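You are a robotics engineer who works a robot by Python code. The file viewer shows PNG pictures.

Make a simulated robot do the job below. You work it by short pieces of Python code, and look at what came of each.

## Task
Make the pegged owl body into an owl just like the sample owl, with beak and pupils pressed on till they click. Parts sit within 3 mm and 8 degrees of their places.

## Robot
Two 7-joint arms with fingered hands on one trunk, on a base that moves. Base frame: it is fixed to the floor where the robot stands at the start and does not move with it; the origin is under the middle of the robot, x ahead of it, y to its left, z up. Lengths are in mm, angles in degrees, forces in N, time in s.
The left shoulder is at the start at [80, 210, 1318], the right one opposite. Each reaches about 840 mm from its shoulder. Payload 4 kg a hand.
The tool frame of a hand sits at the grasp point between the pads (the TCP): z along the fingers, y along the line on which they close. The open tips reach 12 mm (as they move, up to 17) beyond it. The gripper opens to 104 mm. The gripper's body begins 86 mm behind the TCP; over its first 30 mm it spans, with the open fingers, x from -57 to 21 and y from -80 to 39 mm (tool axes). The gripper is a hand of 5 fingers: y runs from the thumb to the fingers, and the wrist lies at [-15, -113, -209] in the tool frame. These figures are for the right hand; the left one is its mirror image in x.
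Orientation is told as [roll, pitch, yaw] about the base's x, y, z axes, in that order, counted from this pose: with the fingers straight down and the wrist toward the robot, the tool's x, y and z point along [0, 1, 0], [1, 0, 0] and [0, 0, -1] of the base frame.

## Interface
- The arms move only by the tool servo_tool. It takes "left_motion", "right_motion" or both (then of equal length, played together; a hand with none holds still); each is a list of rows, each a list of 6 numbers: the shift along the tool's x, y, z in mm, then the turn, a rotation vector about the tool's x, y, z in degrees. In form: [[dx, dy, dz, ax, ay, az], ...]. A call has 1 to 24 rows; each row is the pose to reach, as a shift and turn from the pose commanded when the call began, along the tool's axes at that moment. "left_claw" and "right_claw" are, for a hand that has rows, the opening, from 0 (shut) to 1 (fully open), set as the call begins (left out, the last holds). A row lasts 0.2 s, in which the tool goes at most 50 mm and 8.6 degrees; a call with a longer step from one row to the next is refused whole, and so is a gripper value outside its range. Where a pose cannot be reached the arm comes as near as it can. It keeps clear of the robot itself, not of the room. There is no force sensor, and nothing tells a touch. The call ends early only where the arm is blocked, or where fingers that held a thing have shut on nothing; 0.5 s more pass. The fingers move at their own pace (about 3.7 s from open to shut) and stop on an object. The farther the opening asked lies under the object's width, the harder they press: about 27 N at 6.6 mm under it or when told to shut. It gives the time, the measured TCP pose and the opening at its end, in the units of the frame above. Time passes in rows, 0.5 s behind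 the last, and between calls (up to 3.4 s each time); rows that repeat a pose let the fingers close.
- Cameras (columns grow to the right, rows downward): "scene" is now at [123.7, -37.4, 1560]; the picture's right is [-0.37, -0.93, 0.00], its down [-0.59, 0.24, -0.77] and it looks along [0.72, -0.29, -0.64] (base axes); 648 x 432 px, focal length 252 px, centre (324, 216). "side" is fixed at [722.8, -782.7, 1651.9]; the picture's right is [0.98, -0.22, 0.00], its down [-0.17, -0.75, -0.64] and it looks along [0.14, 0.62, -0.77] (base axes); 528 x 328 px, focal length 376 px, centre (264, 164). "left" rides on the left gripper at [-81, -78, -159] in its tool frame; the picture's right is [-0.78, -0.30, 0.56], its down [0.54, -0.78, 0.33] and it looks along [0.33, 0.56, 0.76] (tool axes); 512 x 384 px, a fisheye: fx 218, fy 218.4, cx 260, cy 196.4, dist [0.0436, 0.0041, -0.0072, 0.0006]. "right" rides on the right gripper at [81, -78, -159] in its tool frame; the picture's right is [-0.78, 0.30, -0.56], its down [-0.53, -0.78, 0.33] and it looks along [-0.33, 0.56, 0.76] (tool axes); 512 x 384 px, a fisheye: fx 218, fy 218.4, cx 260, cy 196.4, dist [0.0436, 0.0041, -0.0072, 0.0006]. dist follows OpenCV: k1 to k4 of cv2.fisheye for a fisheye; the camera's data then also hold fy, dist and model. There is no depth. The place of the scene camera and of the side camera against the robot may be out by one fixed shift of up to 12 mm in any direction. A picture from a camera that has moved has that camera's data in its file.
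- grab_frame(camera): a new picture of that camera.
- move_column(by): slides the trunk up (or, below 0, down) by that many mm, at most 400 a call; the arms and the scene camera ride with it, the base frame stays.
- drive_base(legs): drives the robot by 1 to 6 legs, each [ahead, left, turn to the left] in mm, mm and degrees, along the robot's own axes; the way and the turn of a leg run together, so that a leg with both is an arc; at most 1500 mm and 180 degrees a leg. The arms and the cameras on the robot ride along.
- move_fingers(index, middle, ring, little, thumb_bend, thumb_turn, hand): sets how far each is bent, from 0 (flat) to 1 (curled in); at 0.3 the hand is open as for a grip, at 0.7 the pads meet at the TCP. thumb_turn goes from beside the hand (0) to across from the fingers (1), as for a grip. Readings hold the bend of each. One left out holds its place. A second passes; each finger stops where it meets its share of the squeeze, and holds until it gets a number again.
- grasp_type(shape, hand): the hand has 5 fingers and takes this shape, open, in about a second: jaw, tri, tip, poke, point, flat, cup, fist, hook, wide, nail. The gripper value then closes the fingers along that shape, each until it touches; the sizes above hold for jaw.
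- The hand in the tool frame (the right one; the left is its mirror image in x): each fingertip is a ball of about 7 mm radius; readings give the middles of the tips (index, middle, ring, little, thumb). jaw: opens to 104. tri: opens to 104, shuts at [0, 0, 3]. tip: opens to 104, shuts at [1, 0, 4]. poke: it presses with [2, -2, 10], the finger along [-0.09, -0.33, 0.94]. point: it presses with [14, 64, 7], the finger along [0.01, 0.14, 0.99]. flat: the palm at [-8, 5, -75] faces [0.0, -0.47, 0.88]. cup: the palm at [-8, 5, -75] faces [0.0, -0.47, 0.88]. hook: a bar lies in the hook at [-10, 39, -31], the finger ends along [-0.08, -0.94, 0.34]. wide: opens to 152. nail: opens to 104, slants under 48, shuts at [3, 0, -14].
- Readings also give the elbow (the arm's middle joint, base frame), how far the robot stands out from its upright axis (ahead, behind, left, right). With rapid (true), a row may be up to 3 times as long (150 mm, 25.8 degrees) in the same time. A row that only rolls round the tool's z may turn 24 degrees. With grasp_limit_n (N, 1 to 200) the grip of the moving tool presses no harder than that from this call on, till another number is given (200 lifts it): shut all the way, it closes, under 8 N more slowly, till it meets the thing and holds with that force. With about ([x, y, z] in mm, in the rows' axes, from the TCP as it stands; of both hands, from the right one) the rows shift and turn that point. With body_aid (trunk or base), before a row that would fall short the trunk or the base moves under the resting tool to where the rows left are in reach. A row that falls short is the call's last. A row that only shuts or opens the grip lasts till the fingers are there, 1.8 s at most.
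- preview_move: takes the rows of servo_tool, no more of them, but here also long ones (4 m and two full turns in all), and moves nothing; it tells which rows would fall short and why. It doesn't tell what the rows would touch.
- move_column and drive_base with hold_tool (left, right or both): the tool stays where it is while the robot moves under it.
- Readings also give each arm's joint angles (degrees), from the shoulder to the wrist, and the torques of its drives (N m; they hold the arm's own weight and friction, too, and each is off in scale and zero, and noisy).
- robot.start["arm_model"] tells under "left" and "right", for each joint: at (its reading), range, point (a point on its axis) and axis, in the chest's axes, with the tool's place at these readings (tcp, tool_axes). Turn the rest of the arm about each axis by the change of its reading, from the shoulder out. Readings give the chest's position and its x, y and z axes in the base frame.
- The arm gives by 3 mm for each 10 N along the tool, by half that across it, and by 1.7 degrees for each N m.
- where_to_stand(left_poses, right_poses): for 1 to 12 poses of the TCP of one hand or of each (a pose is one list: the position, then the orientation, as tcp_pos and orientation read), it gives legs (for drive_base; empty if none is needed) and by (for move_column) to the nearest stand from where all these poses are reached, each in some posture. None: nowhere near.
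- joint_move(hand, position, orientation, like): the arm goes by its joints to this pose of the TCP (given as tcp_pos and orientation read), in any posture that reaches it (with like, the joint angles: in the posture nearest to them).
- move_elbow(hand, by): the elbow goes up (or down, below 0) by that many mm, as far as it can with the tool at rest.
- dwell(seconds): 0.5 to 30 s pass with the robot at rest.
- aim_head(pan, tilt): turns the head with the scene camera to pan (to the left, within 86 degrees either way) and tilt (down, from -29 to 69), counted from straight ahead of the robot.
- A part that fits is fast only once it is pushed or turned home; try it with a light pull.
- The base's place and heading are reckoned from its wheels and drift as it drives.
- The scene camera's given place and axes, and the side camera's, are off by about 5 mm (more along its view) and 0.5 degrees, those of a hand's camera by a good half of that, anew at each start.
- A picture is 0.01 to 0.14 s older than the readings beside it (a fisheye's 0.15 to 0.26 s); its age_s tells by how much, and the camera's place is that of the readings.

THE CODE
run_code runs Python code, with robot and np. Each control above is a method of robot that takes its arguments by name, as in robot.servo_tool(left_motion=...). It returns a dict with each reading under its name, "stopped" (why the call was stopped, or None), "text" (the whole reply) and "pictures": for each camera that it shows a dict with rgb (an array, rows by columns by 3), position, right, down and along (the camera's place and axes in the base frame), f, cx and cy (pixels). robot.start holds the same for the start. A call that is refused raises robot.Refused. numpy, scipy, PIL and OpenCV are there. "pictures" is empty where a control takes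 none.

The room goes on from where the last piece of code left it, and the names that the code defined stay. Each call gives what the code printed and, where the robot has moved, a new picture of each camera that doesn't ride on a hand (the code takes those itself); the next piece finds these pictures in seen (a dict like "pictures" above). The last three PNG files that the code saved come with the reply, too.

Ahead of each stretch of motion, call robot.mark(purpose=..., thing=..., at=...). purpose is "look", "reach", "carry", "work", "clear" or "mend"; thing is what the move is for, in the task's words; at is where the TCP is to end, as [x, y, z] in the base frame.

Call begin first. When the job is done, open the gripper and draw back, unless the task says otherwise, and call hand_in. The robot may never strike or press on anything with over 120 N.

Request:
begin()

```text
The code runs in /workdir/runs/start0.
time: 0.0
left_tcp_pos: [501.1, 49.1, 1142.6]
left_orientation: [0.0, 0.1, 0.0]
left_gripper_width: 103.8
left_shape: jaw
left_bend: [0.3, 0.3, 0.3, 0.3, 0.3, 0.97]
left_fingertips: [[-6.3, 57.9, 3.0], [10.3, 58.9, 4.8], [28.1, 60.8, 0.0], [43.3, 56.7, -19.3], [0.0, -59.2, 2.0]]
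left_joint angles: [-29.3, 44.3, 4.7, 103.5, -19.4, -111.8, 11.8]
left_joint torques: [1.39, 12.07, 0.3, 4.02, -0.11, 0.71, -0.06]
left_elbow: [249.8, 112.6, 1088.4]
right_tcp_pos: [344.0, -295.3, 1072.9]
right_orientation: [-0.1, 0.1, 0.0]
right_gripper_width: 103.8
right_shape: jaw
right_bend: [0.3, 0.3, 0.3, 0.3, 0.3, 0.97]
right_fingertips: [[6.3, 58.5, 3.3], [-11.5, 59.1, 3.8], [-27.9, 59.2, -0.7], [-42.6, 57.1, -18.8], [-0.7, -59.4, 2.0]]
right_joint angles: [14.9, 11.1, 20.1, 137.2, 18.6, -115.3, -22.8]
right_joint torques: [-0.21, 4.79, -0.49, 3.3, 0.24, 0.86, 0.09]
right_elbow: [118.7, -215.3, 1021.4]
trunk travel left (down, up): [-693.0, 147.0]
robot x, y, heading: [-2.4, -1.4, -0.3]
stands out: [577.0, 270.0, 297.0, 358.0]
chest position: [3.2, -0.3, 1317.9]
chest axes: [[1.0, 0.0, -0.0021], [0.0, 1.0, 0.0007], [0.0021, -0.0007, 1.0]]
head pan, tilt: [-21.8, 39.4]
at 0 s; pictures: scene, side
```

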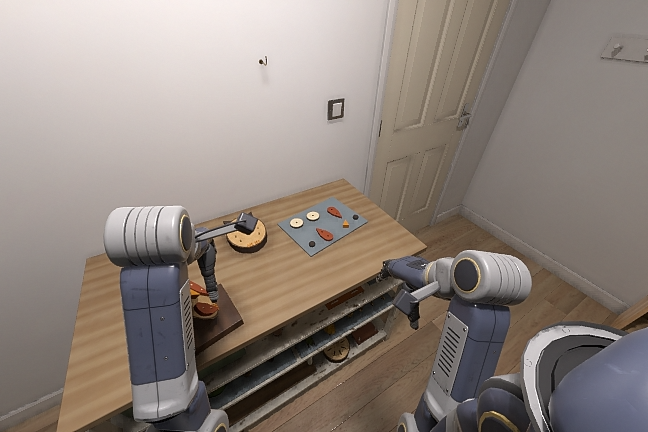

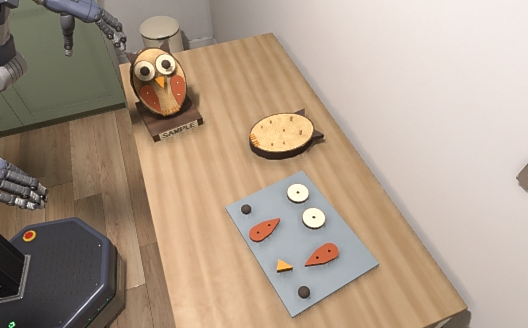

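```python
from PIL import Image
import cv2, json
print(robot.start.keys())
print(robot.start['arm_model'])
P={}
for c in ['scene','side','left','right']:
    r=robot.grab_frame(camera=c)
    P[c]=r['pictures'][c]
    print({k:v for k,v in P[c].items() if k!='rgb'})
def save(p,name,box=None,s=1):
    im=Image.fromarray(np.asarray(p['rgb'] if isinstance(p,dict) else p).astype(np.uint8))
    if box: im=im.crop(box)
    im=im.resize((int(im.width*s),int(im.height*s)),Image.BICUBIC)
    im.save(name)
save(P['side'],'a.png',(100,30,400,328),4)
save(P['left'],'b.png',None,2)
save(P['right'],'c.png',None,2)
```

```text
dict_keys(['stopped', 'text', 'time', 'left_tcp_pos', 'left_orientation', 'left_gripper_width', 'left_shape', 'left_bend', 'left_fingertips', 'left_joint angles', 'left_joint torques', 'left_elbow', 'right_tcp_pos', 'right_orientation', 'right_gripper_width', 'right_shape', 'right_bend', 'right_fingertips', 'right_joint angles', 'right_joint torques', 'right_elbow', 'trunk travel left (down, up)', 'robot x, y, heading', 'stands out', 'chest position', 'chest axes', 'head pan, tilt', 'pictures', 'arm_model'])
{'left': {'at': [-29.25, 44.28, 4.73, 103.53, -19.4, -111.78, 11.76], 'range': [[-107.0, 107.0], [-66.0, 124.0], [-147.0, 147.0], [2.0, 147.0], [-164.0, 164.0], [-115.0, 115.0], [-172.0, 172.0]], 'point': [[77.1, 211.0, 70.1], [77.3, 210.9, 0.1], [132.2, 180.2, -64.2], [247.2, 113.9, -228.2], [280.3, 103.7, -136.4], [382.3, 65.3, 36.0], [424.6, 65.2, -19.8]], 'axis': [[-0.0021, 0.0007, 1.0], [-0.4887, -0.8725, -0.0004], [-0.6106, 0.3417, 0.7144], [-0.4356, -0.8983, 0.0573], [-0.5001, 0.1887, -0.8451], [-0.1624, -0.9791, -0.1225], [-0.6042, 0.0005, 0.7968]], 'slides': [False, False, False, False, False, False, False], 'tcp': [496.4, 50.1, -172.9], 'tool_axes':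 [[0.0, 1.0, -0.0006], [1.0, 0.0, 0.003], [0.003, -0.0006, -1.0]]}, 'right': {'at': [14.92, 11.15, 20.09, 137.18, 18.61, -115.27, -22.78], 'range': [[-107.0, 107.0], [-66.0, 124.0], [-147.0, 147.0], [2.0, 147.0], [-164.0, 164.0], [-115.0, 115.0], [-172.0, 172.0]], 'point': [[77.1, -209.0, 70.4], [77.3, -209.1, 0.4], [94.3, -213.6, -87.9], [117.9, -212.9, -297.5], [142.6, -237.4, -205.8], [225.5, -308.7, -33.6], [267.8, -308.8, -89.4]], 'axis': [[0.0021, -0.0007, -1.0], [-0.2574, -0.9663, 0.0001], [0.1888, -0.0504, -0.9807], [-0.5672, -0.8209, -0.067], [0.4063, -0.3497, 0.8442], [-0.3089, -0.9221, -0.2333], [0.6042, -0.0008, -0.7969]], 'slides': [False, False, False, False, False, False, False], 'tcp': [339.6, -293.9, -242.5], 'tool_axes': [[0.0004, 1.0, -0.0007], [1.0, -0.0004, 0.0029], [0.0029, -0.0007, -1.0]]}}
{'position': array([ 123.7,  -37.4, 1560. ]), 'right': array([-3.720e-01, -9.282e-01,  1.000e-04]), 'down': array([-0.5907,  0.2366, -0.7714]), 'along': array([ 0.716 , -0.287 , -0.6363]), 'f': 252.4, 'cx': 324.0, 'cy': 216.0, 'age_s': 0.033}
{'position': array([ 722.8, -782.7, 1651.9]), 'right': array([ 0.9756, -0.2197,  0.    ]), 'down': array([-0.169 , -0.7504, -0.6391]), 'along': array([ 0.1404,  0.6234, -0.7692]), 'f': 375.8, 'cx': 264.0, 'cy': 164.0, 'age_s': 0.022}
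{'position': array([ 423.1,  -31.7, 1300.6]), 'right': array([-0.2962, -0.7756, -0.5574]), 'down': array([-0.7772,  0.535 , -0.3313]), 'along': array([ 0.5552,  0.3351, -0.7612]), 'f': 218.0, 'cx': 260.0, 'cy': 196.4, 'fy': 218.4, 'dist': array([ 0.0436,  0.0041, -0.0072,  0.0006]), 'model': 'fisheye', 'age_s': 0.196}
{'position': array([ 264.7, -215.1, 1232.6]), 'right': array([ 0.2958, -0.7765,  0.5563]), 'down': array([-0.7776, -0.534 , -0.3319]), 'along': array([ 0.5548, -0.3344, -0.7618]), 'f': 218.0, 'cx': 260.0, 'cy': 196.4, 'fy': 218.4, 'dist': array([ 0.0436,  0.0041, -0.0072,  0.0006]), 'model': 'fisheye', 'age_s': 0.176}
at 0 s; pictures: a.png, b.png, c.png
```

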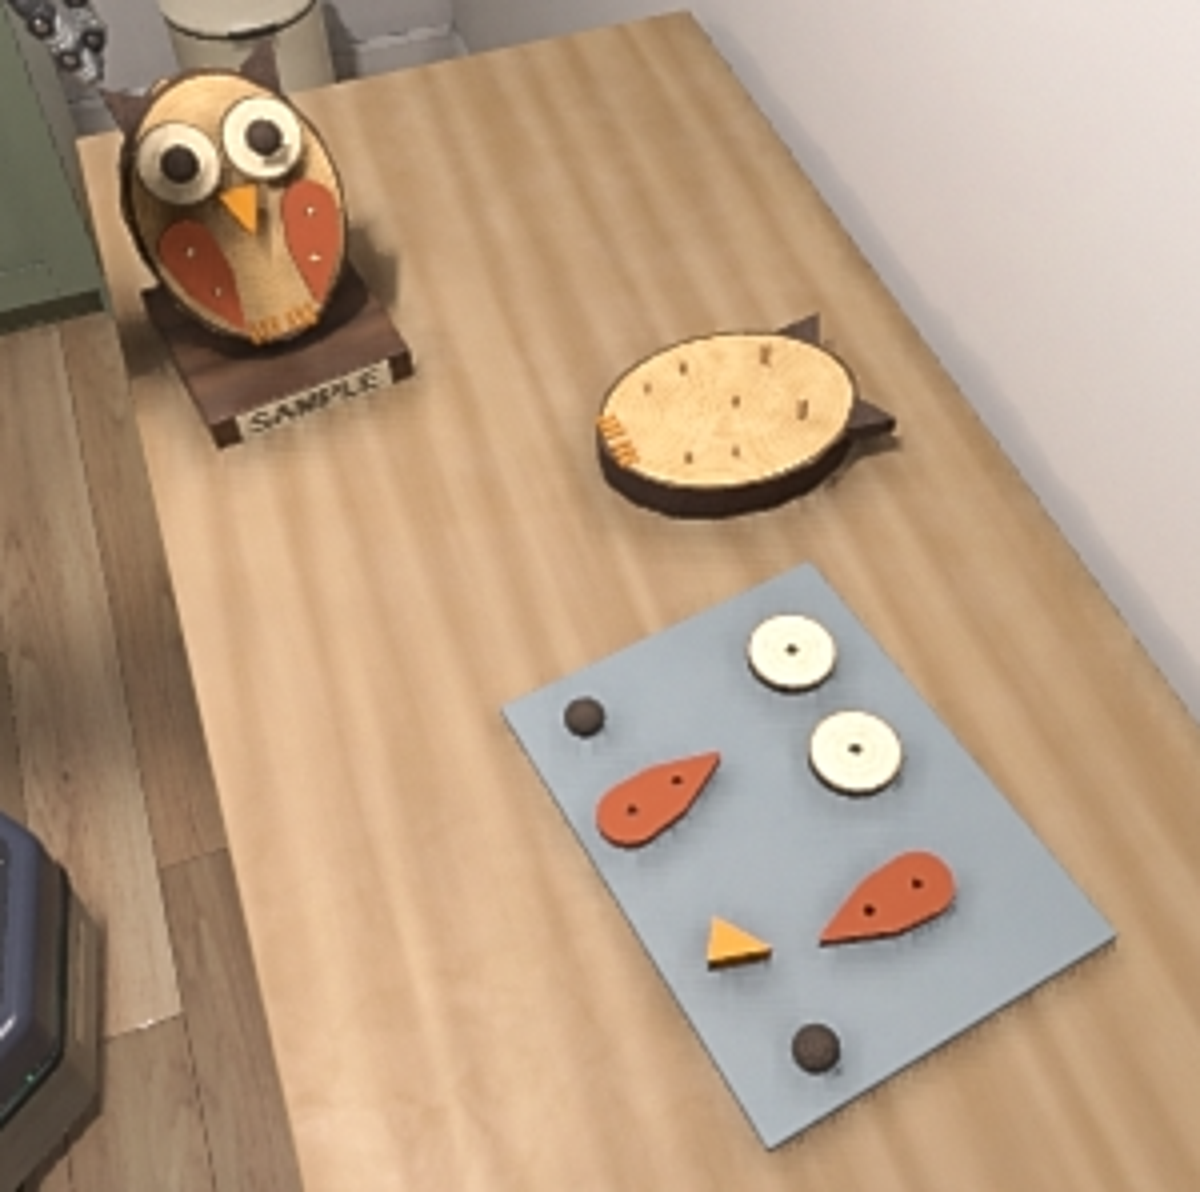

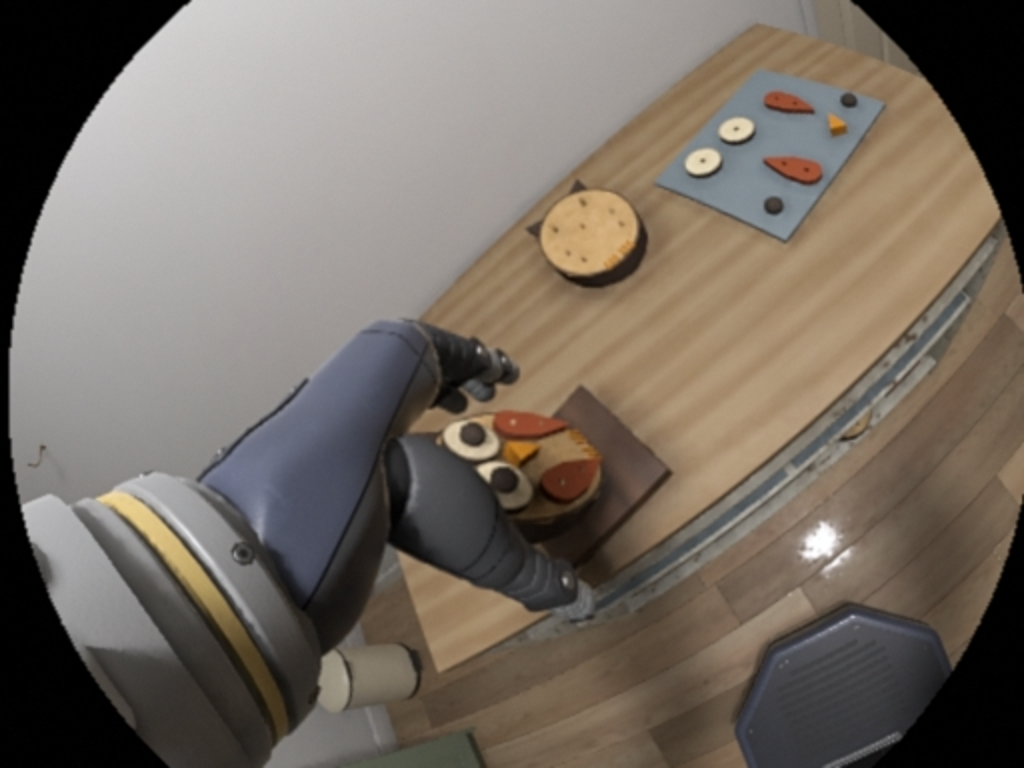

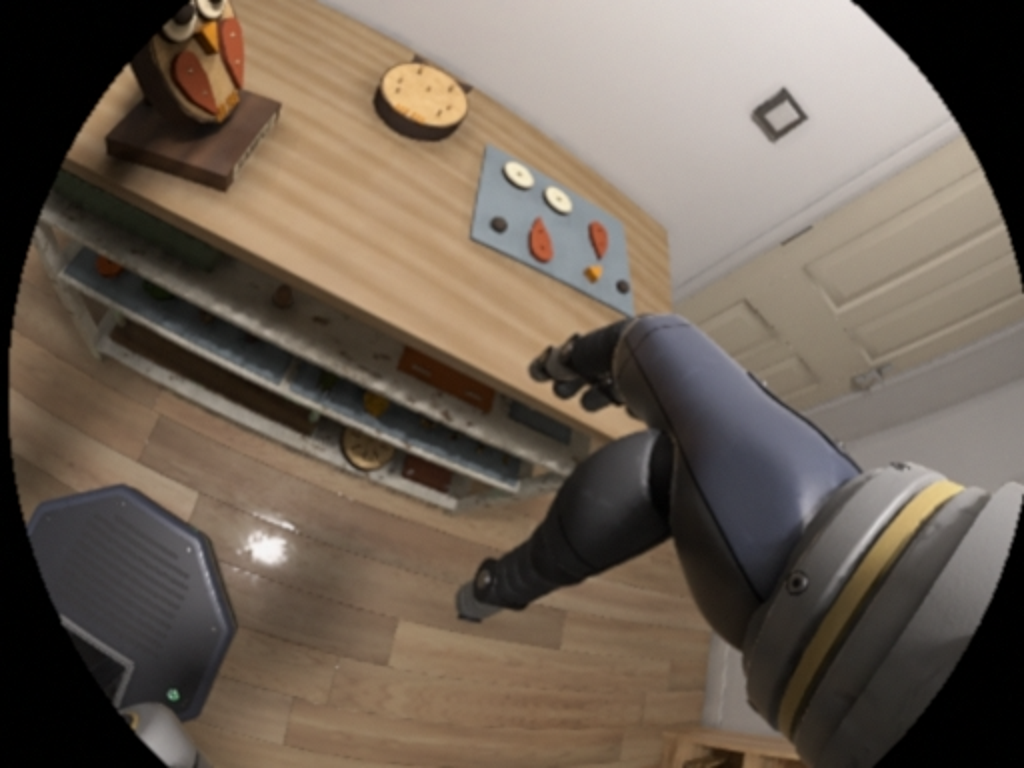

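```python
from scipy.spatial.transform import Rotation as Rot
from scipy.optimize import least_squares
def Rcam(p): 
    R=np.array([p['right'],p['down'],p['along']],float).T
    u,s,vt=np.linalg.svd(R); return u@vt
def ray(p,u,v):
    if p.get('model')=='fisheye':
        x=(u-p['cx'])/p['f']; y=(v-p['cy'])/p['fy']; td=np.hypot(x,y); k=p['dist']; t=td
        for i in range(20):
            t=t-(t*(1+k[0]*t**2+k[1]*t**4+k[2]*t**6+k[3]*t**8)-td)/(1+3*k[0]*t**2+5*k[1]*t**4+7*k[2]*t**6+9*k[3]*t**8)
        d=np.array([np.sin(t)*x/max(td,1e-9),np.sin(t)*y/max(td,1e-9),np.cos(t)])
    else:
        d=np.array([(u-p['cx'])/p['f'],(v-p['cy'])/p['f'],1.]); d/=np.linalg.norm(d)
    return np.array(p['position'],float),Rcam(p)@d
def proj(p,X):
    X=np.asarray(X,float)
    d=(X-np.array(p['position']))@Rcam(p)
    if p.get('model')=='fisheye':
        r=np.hypot(d[...,0],d[...,1]); t=np.arctan2(r,d[...,2]); k=p['dist']
        td=t*(1+k[0]*t**2+k[1]*t**4+k[2]*t**6+k[3]*t**8)
        return np.stack([p['cx']+p['f']*td*d[...,0]/r,p['cy']+p['fy']*td*d[...,1]/r],-1)
    return np.stack([p['cx']+p['f']*d[...,0]/d[...,2],p['cy']+p['f']*d[...,1]/d[...,2]],-1)
def onz(p,u,v,z):
    o,d=ray(p,u,v); return o+d*(z-o[2])/d[2]
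def tri(obs):
    A=np.zeros((3,3));b=np.zeros(3)
    for p,u,v in obs:
        o,d=ray(p,u,v);M=np.eye(3)-np.outer(d,d);A+=M;b+=M@o
    X=np.linalg.solve(A,b)
    return X,[np.round(proj(p,X)-[u,v],1) for p,u,v in obs]
from PIL import ImageDraw
def zoom(p,name,box,s,grid=10,pts=None):
    # pixel index coordinates: pixel centre i at (i-x0+0.5)*s
    rgb=np.asarray(p['rgb'] if isinstance(p,dict) else p).astype(np.uint8)
    im=Image.fromarray(rgb).crop(box); im=im.resize((int(im.width*s),int(im.height*s)),Image.BICUBIC)
    d=ImageDraw.Draw(im)
    if grid:
        for x in range((box[0]+grid-1)//grid*grid,box[2],grid):
            X=(x-box[0]+.5)*s; d.line([(X,0),(X,8)],fill=(0,255,0)); d.text((X+2,8),str(x),fill=(0,255,0))
        for y in range((box[1]+grid-1)//grid*grid,box[3],grid):
            Y=(y-box[1]+.5)*s; d.line([(0,Y),(8,Y)],fill=(0,255,0)); d.text((10,Y-5),str(y),fill=(0,255,0))
    if pts is not None:
        for q in np.reshape(pts,(-1,2)):
            X=(q[0]-box[0]+.5)*s;Y=(q[1]-box[1]+.5)*s
            d.ellipse([X-1.5,Y-1.5,X+1.5,Y+1.5],fill=(0,255,255))
    im.save(name); return im
np.set_printoptions(precision=2,suppress=True,linewidth=160)
zoom(P['side'],'a.png',(115,35,215,145),10)
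zoom(P['side'],'b.png',(240,100,335,170),12)
zoom(P['scene'],'c.png',(215,185,385,265),7)
```

```text
at 0 s; pictures: a.png, b.png, c.png
```

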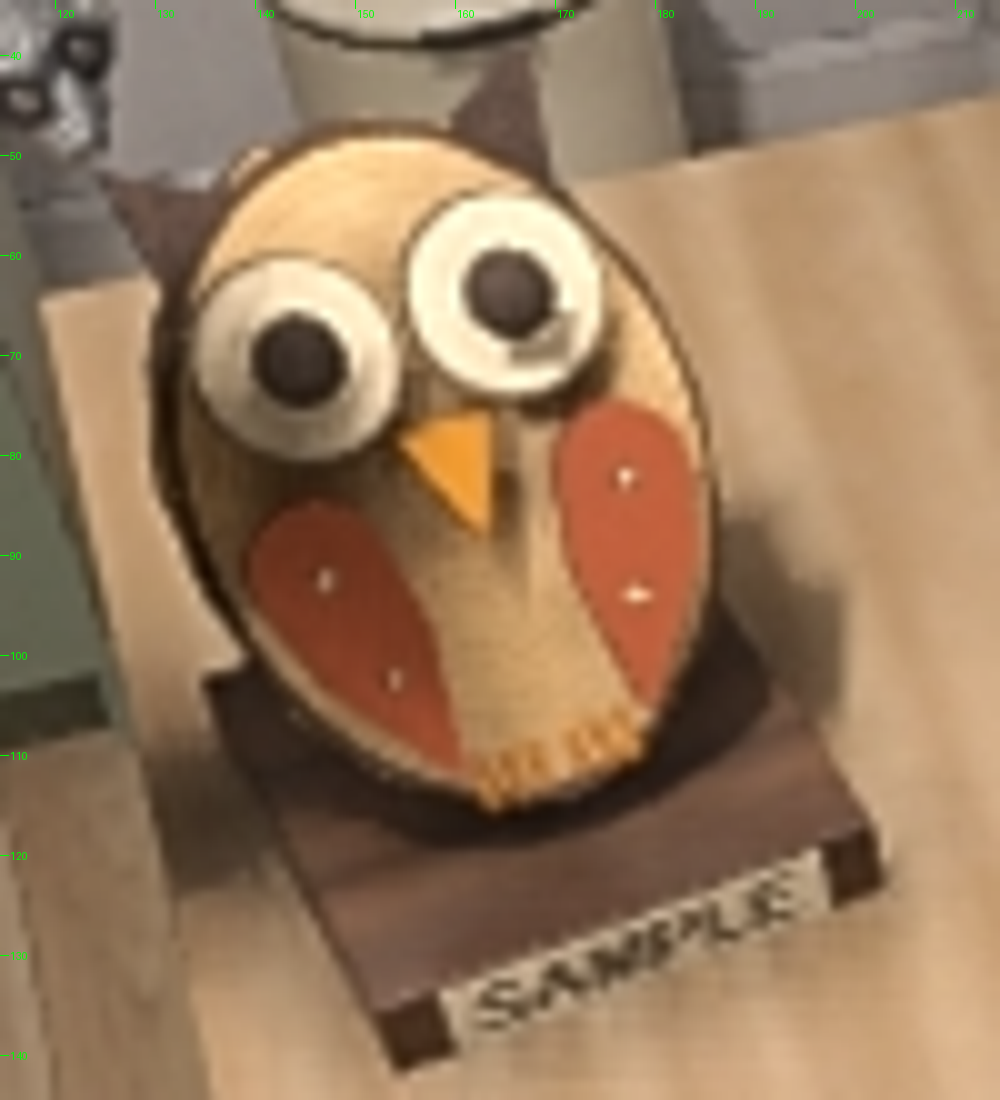

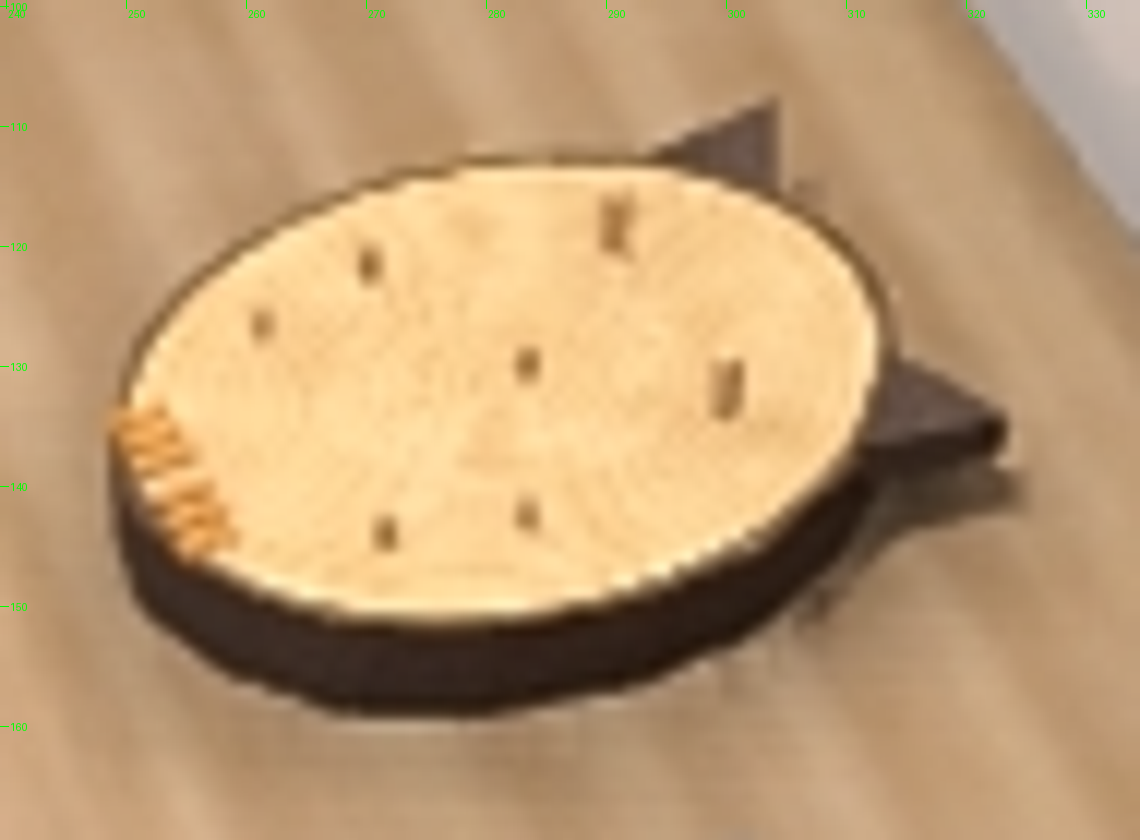

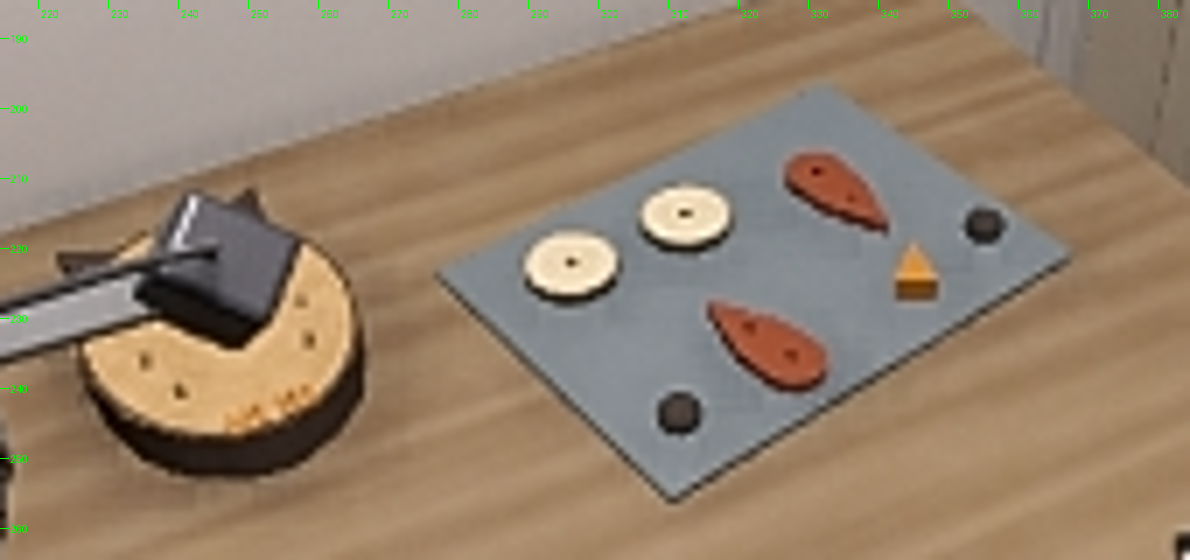

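```python
zoom(P['side'],'a.png',(220,165,385,325),7)
zoom(P['left'],'b.png',(255,25,450,150),6)
zoom(P['right'],'c.png',(180,20,330,165),8)
```

```text
at 0 s; pictures: a.png, b.png, c.png
```

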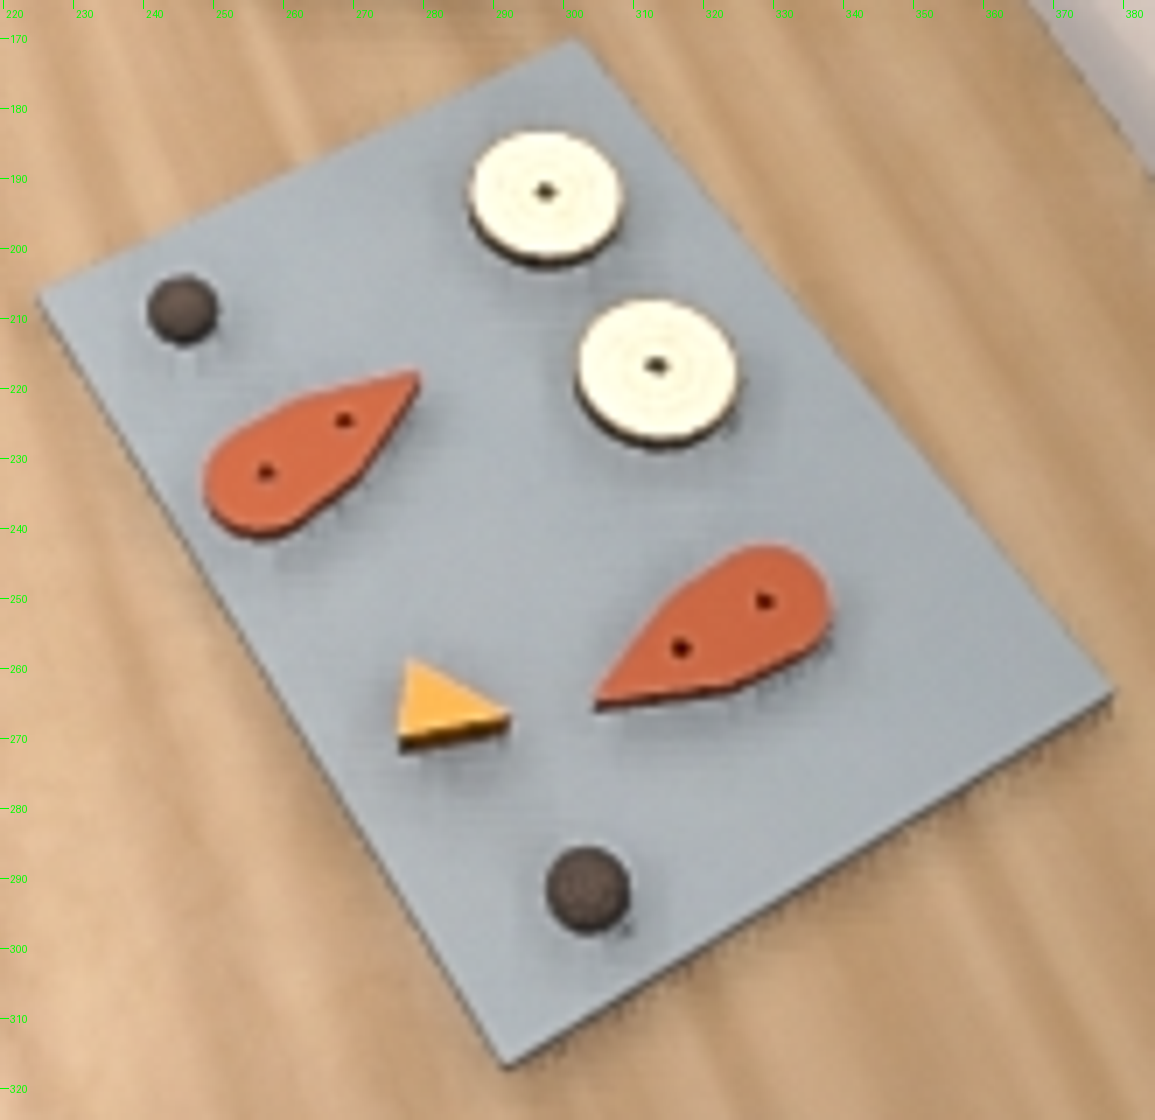

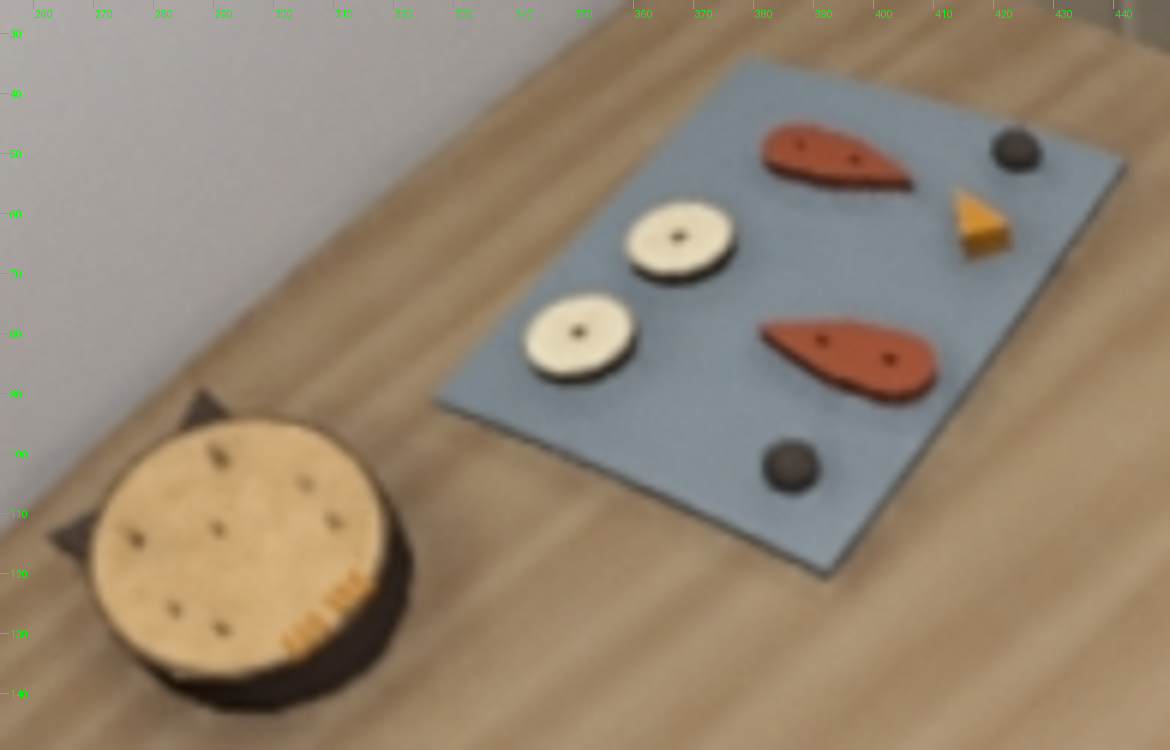

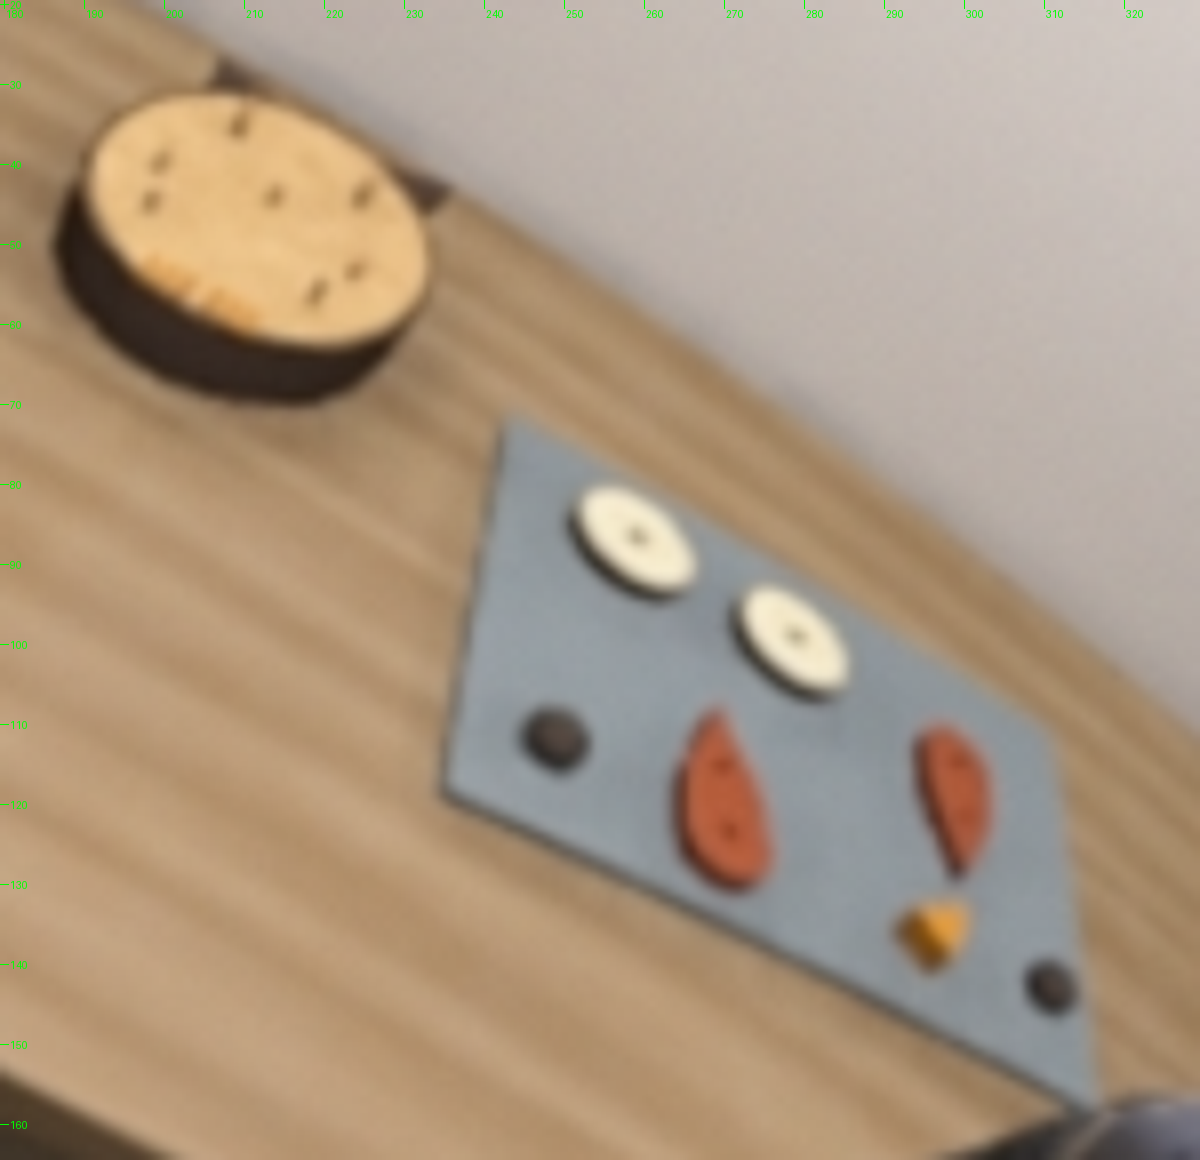

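```python
def Z(x0,y0,s): return lambda X,Y:(X/s+x0-.5,Y/s+y0-.5)
zs=Z(220,165,7); zs2=Z(240,100,12); zc=Z(215,185,7); zl=Z(255,25,6); zr=Z(180,20,8)
O0={
'eyeA':dict(side=zs(545,191),scene=zc(571,262),left=zl(578,332),right=zr(637,537)),
'eyeB':dict(side=zs(657,366),scene=zc(685,213),left=zl(679,237),right=zr(795,636)),
'wA1':dict(side=zs(266,472),scene=zc(791,355),left=zl(890,358),right=zr(730,830)),
'wA2':dict(side=zs(344,420),scene=zc(750,327),left=zl(822,341),right=zr(722,765)),
'wB1':dict(side=zs(765,601),scene=zc(816,171),left=zl(800,145),right=zr(957,763)),
'wB2':dict(side=zs(681,648),scene=zc(851,197),left=zl(855,159),right=zr(964,816)),
'pupA':dict(side=zs(183,310),scene=zc(679,413),left=zl(791,466),right=zr(556,740)),
'pupB':dict(side=zs(588,890),scene=zc(984,226),left=zl(1017,150),right=zr(1051,987)),
'm1':dict(side=zs(36,294),scene=zc(673,499),left=zl(828,574),right=zr(445,790)),
'm2':dict(side=zs(574,37),scene=zc(437,272),left=zl(435,399),right=zr(510,412)),
'm3':dict(side=zs(1114,690),scene=zc(822,81),left=zl(745,57),right=zr(1050,733)),
'm4':dict(side=zs(506,1066),scene=zc(1072,255),left=zl(1128,160)),
'beaktip':dict(side=zs(511,714),scene=zc(913,243),left=zl(957,187)),
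'beak1':dict(side=zs(409,657),scene=zc(895,281),left=zl(968,235)),
'beak2':dict(side=zs(398,737),scene=zc(937,281),left=zl(1008,224)),
'pL1':dict(side=zs2(370,264),scene=zc(145,360),left=zl(175,609),right=zr(161,162)),
'pL2':dict(side=zs2(262,325),scene=zc(180,391),left=zl(222,629),right=zr(151,202)),
'pR1':dict(side=zs2(527,516),scene=zc(301,301),left=zl(306,483),right=zr(355,271)),
'pR2':dict(side=zs2(386,534),scene=zc(309,340),left=zl(335,521),right=zr(317,294)),
'pB':dict(side=zs2(527,364),left=zl(218,528),right=zr(275,196)),
'pEL':dict(side=zs2(616,226),left=zl(135,539),right=zr(239,125)),
'pER':dict(side=zs2(728,390),left=zl(219,457),right=zr(363,195)),
}
for k,o in O0.items():
    X,e=tri([(P[c],*uv) for c,uv in o.items()]); print(k,X,e)
def adj(p,d):
    q=dict(p); R=Rcam(p)@Rot.from_rotvec(np.radians(d[3:6])).as_matrix()
    q['position']=np.array(p['position'])+Rcam(p)@d[:3]; q['right'],q['down'],q['along']=R.T; return q
cams=['scene','side','left','right']; keys=list(O0)
def res(x):
    r=[]
    for i,c in enumerate(cams):
        d=x[6*i:6*i+6]; q=adj(P[c],d)
        r+=list(d[:3]/(8 if i<2 else 2.5))+list(d[3:]/(0.5 if i<2 else .3))
        for j,k in enumerate(keys):
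            if c in O0[k]: r+=list((proj(q,x[24+3*j:27+3*j])-O0[k][c])/0.25)
    return np.array(r)
x0=np.r_[np.zeros(24),np.concatenate([tri([(P[c],*uv) for c,uv in O0[k].items()])[0] for k in keys])]
s=least_squares(res,x0); print(s.cost,s.x[:24].reshape(4,6))
W={k:s.x[24+3*j:27+3*j] for j,k in enumerate(keys)}
for k in W: print(k,W[k])
D0={c:s.x[6*i:6*i+6] for i,c in enumerate(cams)}
```

```text
eyeA [ 935.22 -238.59  835.53] [array([-0.3,  1.4]), array([1.5, 1.4]), array([-2. , -1.2]), array([-0.4, -1.7])]
eyeB [ 953.53 -320.84  835.46] [array([-0.4,  1.2]), array([1.5, 1.4]), array([-2. , -1.4]), array([-0.4, -1.4])]
wA1 [ 806.28 -332.55  837.14] [array([-0.6,  1.1]), array([1.4, 1.4]), array([-1.9, -1.7]), array([-0.4, -1.6])]
wA2 [ 837.77 -318.38  836.61] [array([-0.6,  1.2]), array([1.2, 1.5]), array([-1.8, -1.7]), array([-0.4, -1.5])]
wB1 [ 961.69 -416.55  835.68] [array([-0.3,  0.9]), array([1.6, 1.5]), array([-1.9, -1.3]), array([-0.4, -1.4])]
wB2 [ 928.43 -426.99  836.24] [array([-0.4,  0.9]), array([1.6, 1.3]), array([-1.8, -1.4]), array([-0.6, -1.5])]
pupA [ 791.24 -257.72  831.81] [array([-0.5,  1.3]), array([1.5, 1.5]), array([-1.8, -1.6]), array([-0.6, -2. ])]
pupB [ 875.62 -496.53  831.68] [array([-0.5,  0.6]), array([1.5, 1.2]), array([-1.6, -1.5]), array([-0.6, -1.3])]
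m1 [ 739.01 -234.61  824.45] [array([-0.7,  1.5]), array([1.4, 1.3]), array([-1.7, -1.9]), array([-0.8, -2.1])]
m2 [ 969.95 -161.24  824.45] [array([-0.4,  1.6]), array([1.6, 1.3]), array([-2.4, -1.4]), array([-0.5, -1.4])]
m3 [1068.49 -468.    824.83] [array([-0.3,  0.7]), array([1.7, 1.4]), array([-2. , -1.2]), array([-0.3, -1.2])]
m4 [ 837.28 -538.79  824.66] [array([-0.6, -0.4]), array([1.3, 1.2]), array([-2.3, -1.5])]
beaktip [ 865.56 -438.17  844.28] [array([-0.6, -0. ]), array([1.1, 1.2]), array([-2.2, -1.5])]
beak1 [ 836.51 -412.68  845.27] [array([-1.1,  0.4]), array([1.2, 1.1]), array([-2.8, -1.7])]
beak2 [ 828.67 -436.58  842.92] [array([-0.4, -0.3]), array([1. , 1.3]), array([-2. , -1.6])]
pL1 [922.44  16.24 854.08] [array([0. , 1.8]), array([1.7, 1.5]), array([-2.4, -1.1]), array([-0.4, -1.9])]
pL2 [890.98   1.6  853.86] [array([-0.1,  1.7]), array([1.6, 1.4]), array([-2.3, -1.3]), array([-0.6, -1.7])]
pR1 [939.47 -75.29 854.08] [array([-0. ,  1.5]), array([1.6, 1.5]), array([-2.2, -1. ]), array([-0.3, -1.8])]
pR2 [904.69 -73.76 854.35] [array([-0.1,  1.6]), array([1.7, 1.4]), array([-2.4, -1.2]), array([-0.5, -1.7])]
pB [949.84 -27.78 852.84] [array([-0.7,  2.5]), array([-1.3, -0.8]), array([-0.4, -0.9])]
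pEL [983.2   11.79 853.95] [array([-0.8,  2.9]), array([-1.5, -0.8]), array([-0.3, -1.1])]
pER [994.45 -50.47 854.62] [array([-0.8,  2.9]), array([-1.5, -0.7]), array([-0.2, -1. ])]
20.725657377774255 [[-3.33  4.23  2.06 -0.23  0.66 -0.16]
 [ 2.37  1.23  1.   -0.46 -0.15 -0.2 ]
 [ 0.05 -1.7  -0.76 -0.01 -0.19 -0.16]
 [-1.35  0.55 -0.55  0.05 -0.12  0.15]]
eyeA [ 935.63 -241.59  830.62]
eyeB [ 954.35 -324.21  830.29]
wA1 [ 807.52 -336.27  831.04]
wA2 [ 838.94 -321.78  830.68]
wB1 [ 962.87 -420.48  830.38]
wB2 [ 929.74 -431.04  830.89]
pupA [ 792.16 -261.    825.74]
pupB [ 877.34 -501.3   825.87]
m1 [ 739.98 -237.75  817.93]
m2 [ 969.85 -164.12  819.75]
m3 [1069.71 -472.03  819.79]
m4 [ 838.68 -545.78  817.84]
beaktip [ 866.81 -444.15  837.66]
beak1 [ 837.93 -418.63  838.45]
beak2 [ 829.71 -442.79  835.92]
pL1 [920.82  13.39 850.29]
pL2 [889.74  -1.09 849.82]
pR1 [938.55 -78.03 849.92]
pR2 [903.95 -76.51 850.03]
pB [951.1  -28.52 849.9 ]
pEL [984.12  11.14 851.36]
pER [995.81 -51.16 851.95]
at 0 s; pictures: none, as the robot has not moved
```

```python
Q={c:adj(P[c],D0[c]) for c in cams}
for uv in [(119,64),(152,220),(175,327),(272,33),(467,310)]: print('side',uv,onz(Q['side'],*uv,817))
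for uv in [(427,246),(343,179),(86,259),(300,312),(200,368)]: print('scene',uv,onz(Q['scene'],*uv,817))
zoom(P['left'],'a.png',(200,180,345,300),7)
zoom(P['right'],'b.png',(40,0,150,105),8)
save(P['scene'],'c.png',None,2)
```

```text
side (119, 64) [455.68 457.4  817.  ]
side (152, 220) [ 552.99 -237.15  817.  ]
side (175, 327) [ 592.31 -512.54  817.  ]
side (272, 33) [1049.33  536.38  817.  ]
side (467, 310) [1214.6  -613.78  817.  ]
scene (427, 246) [ 615.75 -690.71  817.  ]
scene (343, 179) [1202.13 -596.83  817.  ]
scene (86, 259) [1038.19  549.71  817.  ]
scene (300, 312) [ 534.92 -128.35  817.  ]
scene (200, 368) [482.24 165.92 817.  ]
at 0 s; pictures: a.png, b.png, c.png
```

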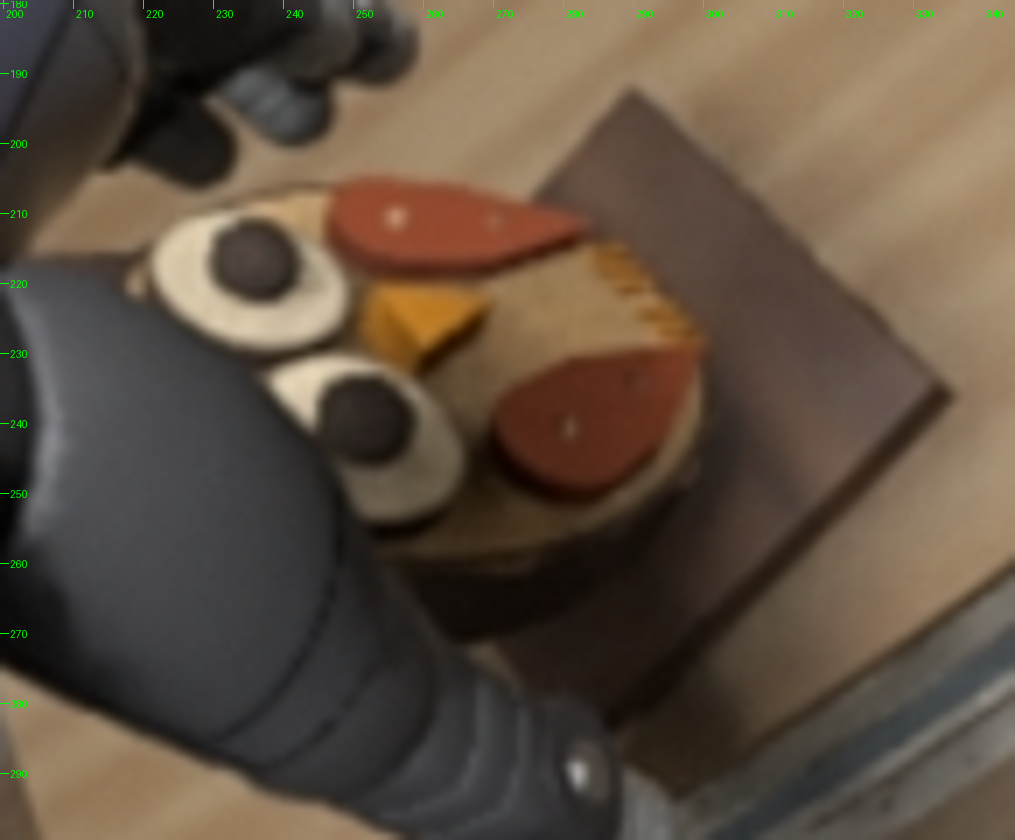

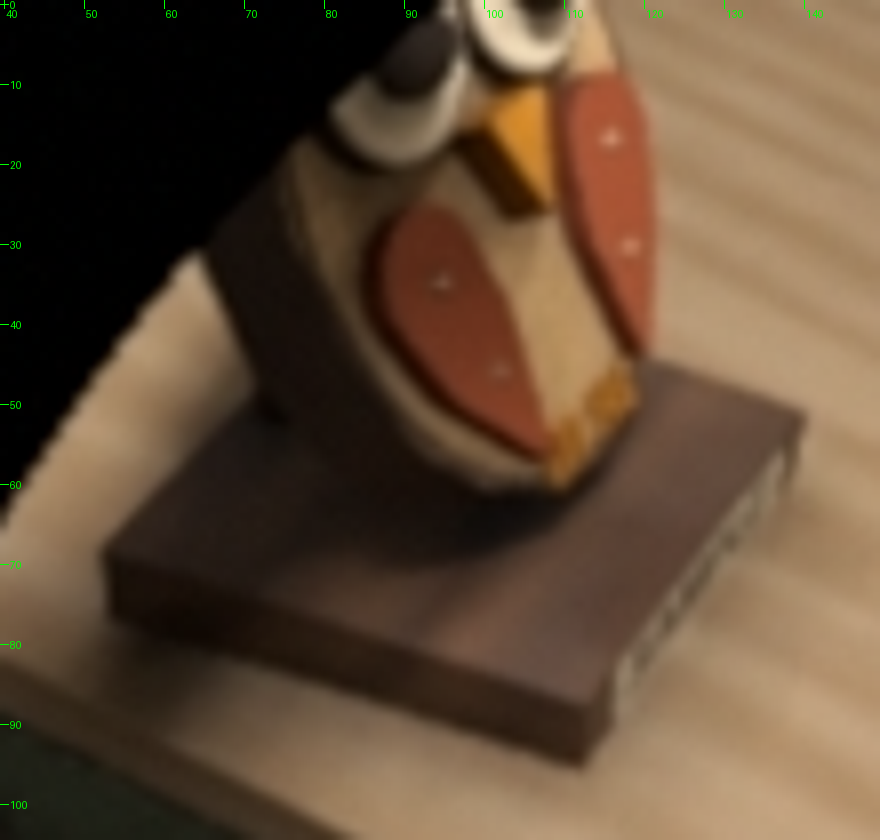

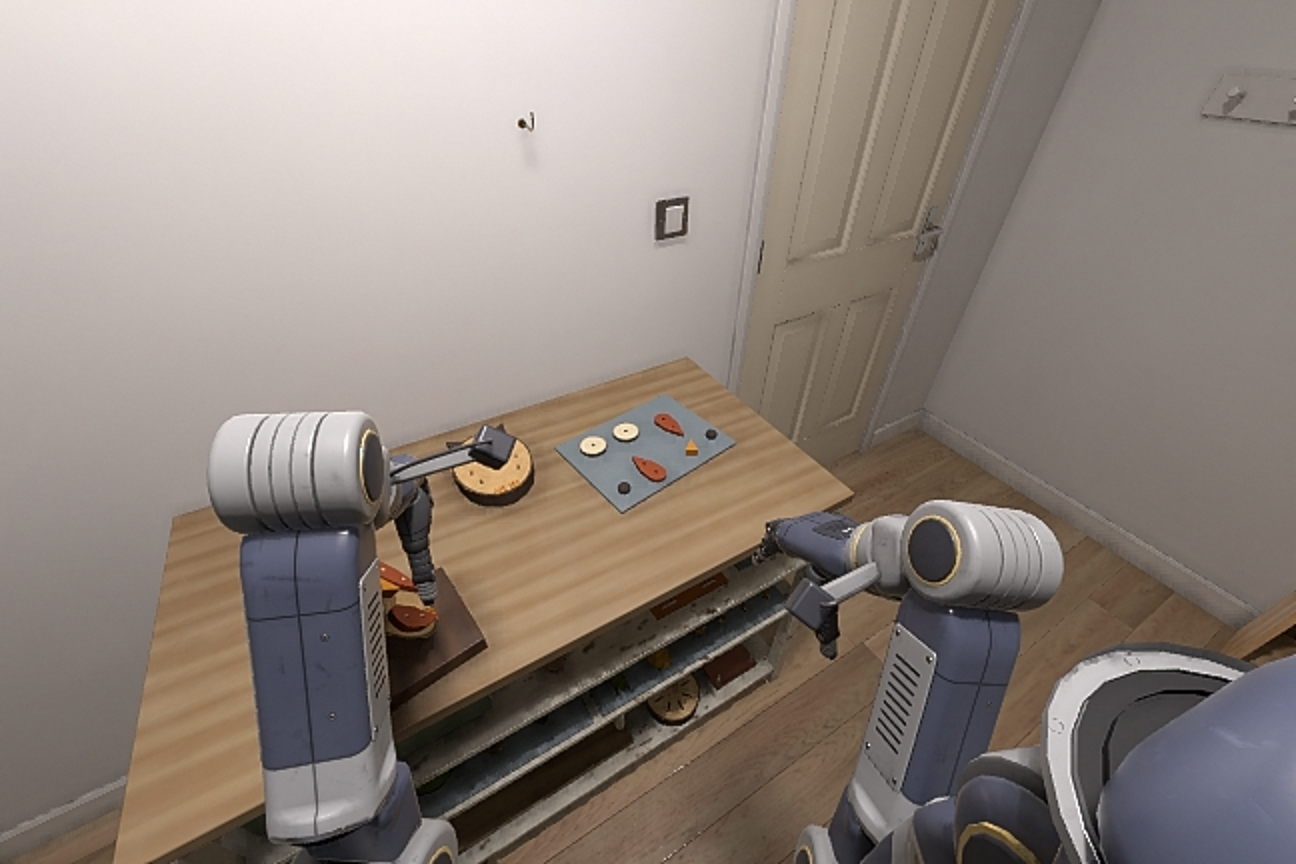

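```python
zoom(P['side'],'a.png',(0,200,140,328),7)
zoom(P['left'],'b.png',(355,285,490,384),7)
zoom(P['right'],'c.png',(0,230,135,384),6)
za=Z(115,35,10); zb=Z(200,180,7); zc2=Z(40,0,8)
S0={
'L1':dict(side=za(326,579),left=zb(570,427),right=zc2(443,282)),
'L2':dict(side=za(395,680),left=zb(640,379),right=zc2(501,371)),
'R1':dict(side=za(626,476),left=zb(396,217),right=zc2(611,138)),
'R2':dict(side=za(637,595),left=zb(494,221),right=zc2(630,246)),
'btip':dict(side=za(489,541),left=zb(493,303),right=zc2(552,210)),
'bL':dict(side=za(398,431),left=zb(424,352),right=zc2(487,118)),
'bR':dict(side=za(493,408),left=zb(375,285),right=zc2(546,84)),
'pupL':dict(side=za(299,360),left=zb(366,420)),
'pupR':dict(side=za(510,293),left=zb(255,260)),
}
SW={}
for k,o in S0.items():
    X,e=tri([(Q[c],*uv) for c,uv in o.items()]); SW[k]=X; print(k,X,e)
o=(SW['L1']+SW['R1']+SW['L2']+SW['R2'])/4
v=(SW['L1']-SW['R1']+SW['L2']-SW['R2']);v/=np.linalg.norm(v)
u=(SW['L1']+SW['R1']-SW['L2']-SW['R2']);u-=v*(u@v);u/=np.linalg.norm(u); n=np.cross(u,v)
print(u,v,n)
for k in SW: print(k,(SW[k]-o)@np.array([u,v,n]).T)
o=(W['pL1']+W['pR1']+W['pL2']+W['pR2'])/4
v=(W['pL1']-W['pR1']+W['pL2']-W['pR2']);v[2]=0;v/=np.linalg.norm(v); u=np.cross(v,[0,0,1])
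print(o,np.degrees(np.arctan2(u[1],u[0])))
for k in W:
    if k[0]=='p' and k[1]!='u': print(k,(W[k]-o)@np.array([u,v,[0,0,1]]).T)
```

```text
L1 [576.88 120.8  937.33] [array([-0.2, -0. ]), array([-0.3, -0.3]), array([-0. ,  0.2])]
L2 [589.99 106.92 908.78] [array([-0.1, -0.2]), array([-0.2,  0.2]), array([0.3, 0.3])]
R1 [665.69 149.76 937.27] [array([-0. , -0.1]), array([-0., -0.]), array([0. , 0.1])]
R2 [662.66 131.19 908.29] [array([ 0. , -0.3]), array([ 0.2, -0.1]), array([-0. ,  0.2])]
btip [623.74 129.65 936.31] [array([-0.2, -0.1]), array([-0.2, -0.5]), array([-0.2,  0.4])]
bL [604.72 140.85 968.77] [array([-0.3,  0.5]), array([-0.9, -0.3]), array([0.1, 0.1])]
bR [632.13 148.79 966.96] [array([-0.2,  0.3]), array([-0.4, -0.5]), array([-0.2,  0. ])]
pupL [583.11 150.06 991.55] [array([-0.1,  0.1]), array([-0.2, -0.1])]
pupR [643.52 168.61 992.02] [array([-0.,  0.]), array([-0.1, -0. ])]
[-0.16  0.48  0.86] [-0.95 -0.31  0.  ] [ 0.27 -0.82  0.51]
L1 [16.68 46.61 -0.19]
L2 [-16.68  38.41   0.19]
R1 [ 16.73 -46.81   0.19]
R2 [-16.73 -38.21  -0.19]
btip [12.74 -0.67  4.77]
bL [49.09 13.99  6.95]
bR [ 47.09 -14.53   6.98]
pupL [76.55 31.71  5.16]
pupR [ 76.47 -31.47   6.61]
[913.27 -35.56 850.02] 10.83730042737496
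pL1 [16.62 46.66  0.28]
pL2 [-16.62  38.28  -0.2 ]
pR1 [ 16.84 -46.47  -0.1 ]
pR2 [-16.84 -38.47   0.02]
pB [38.49 -0.2  -0.11]
pEL [78.37 32.54  1.34]
pER [ 78.14 -30.84   1.93]
at 0 s; pictures: a.png, b.png, c.png
```

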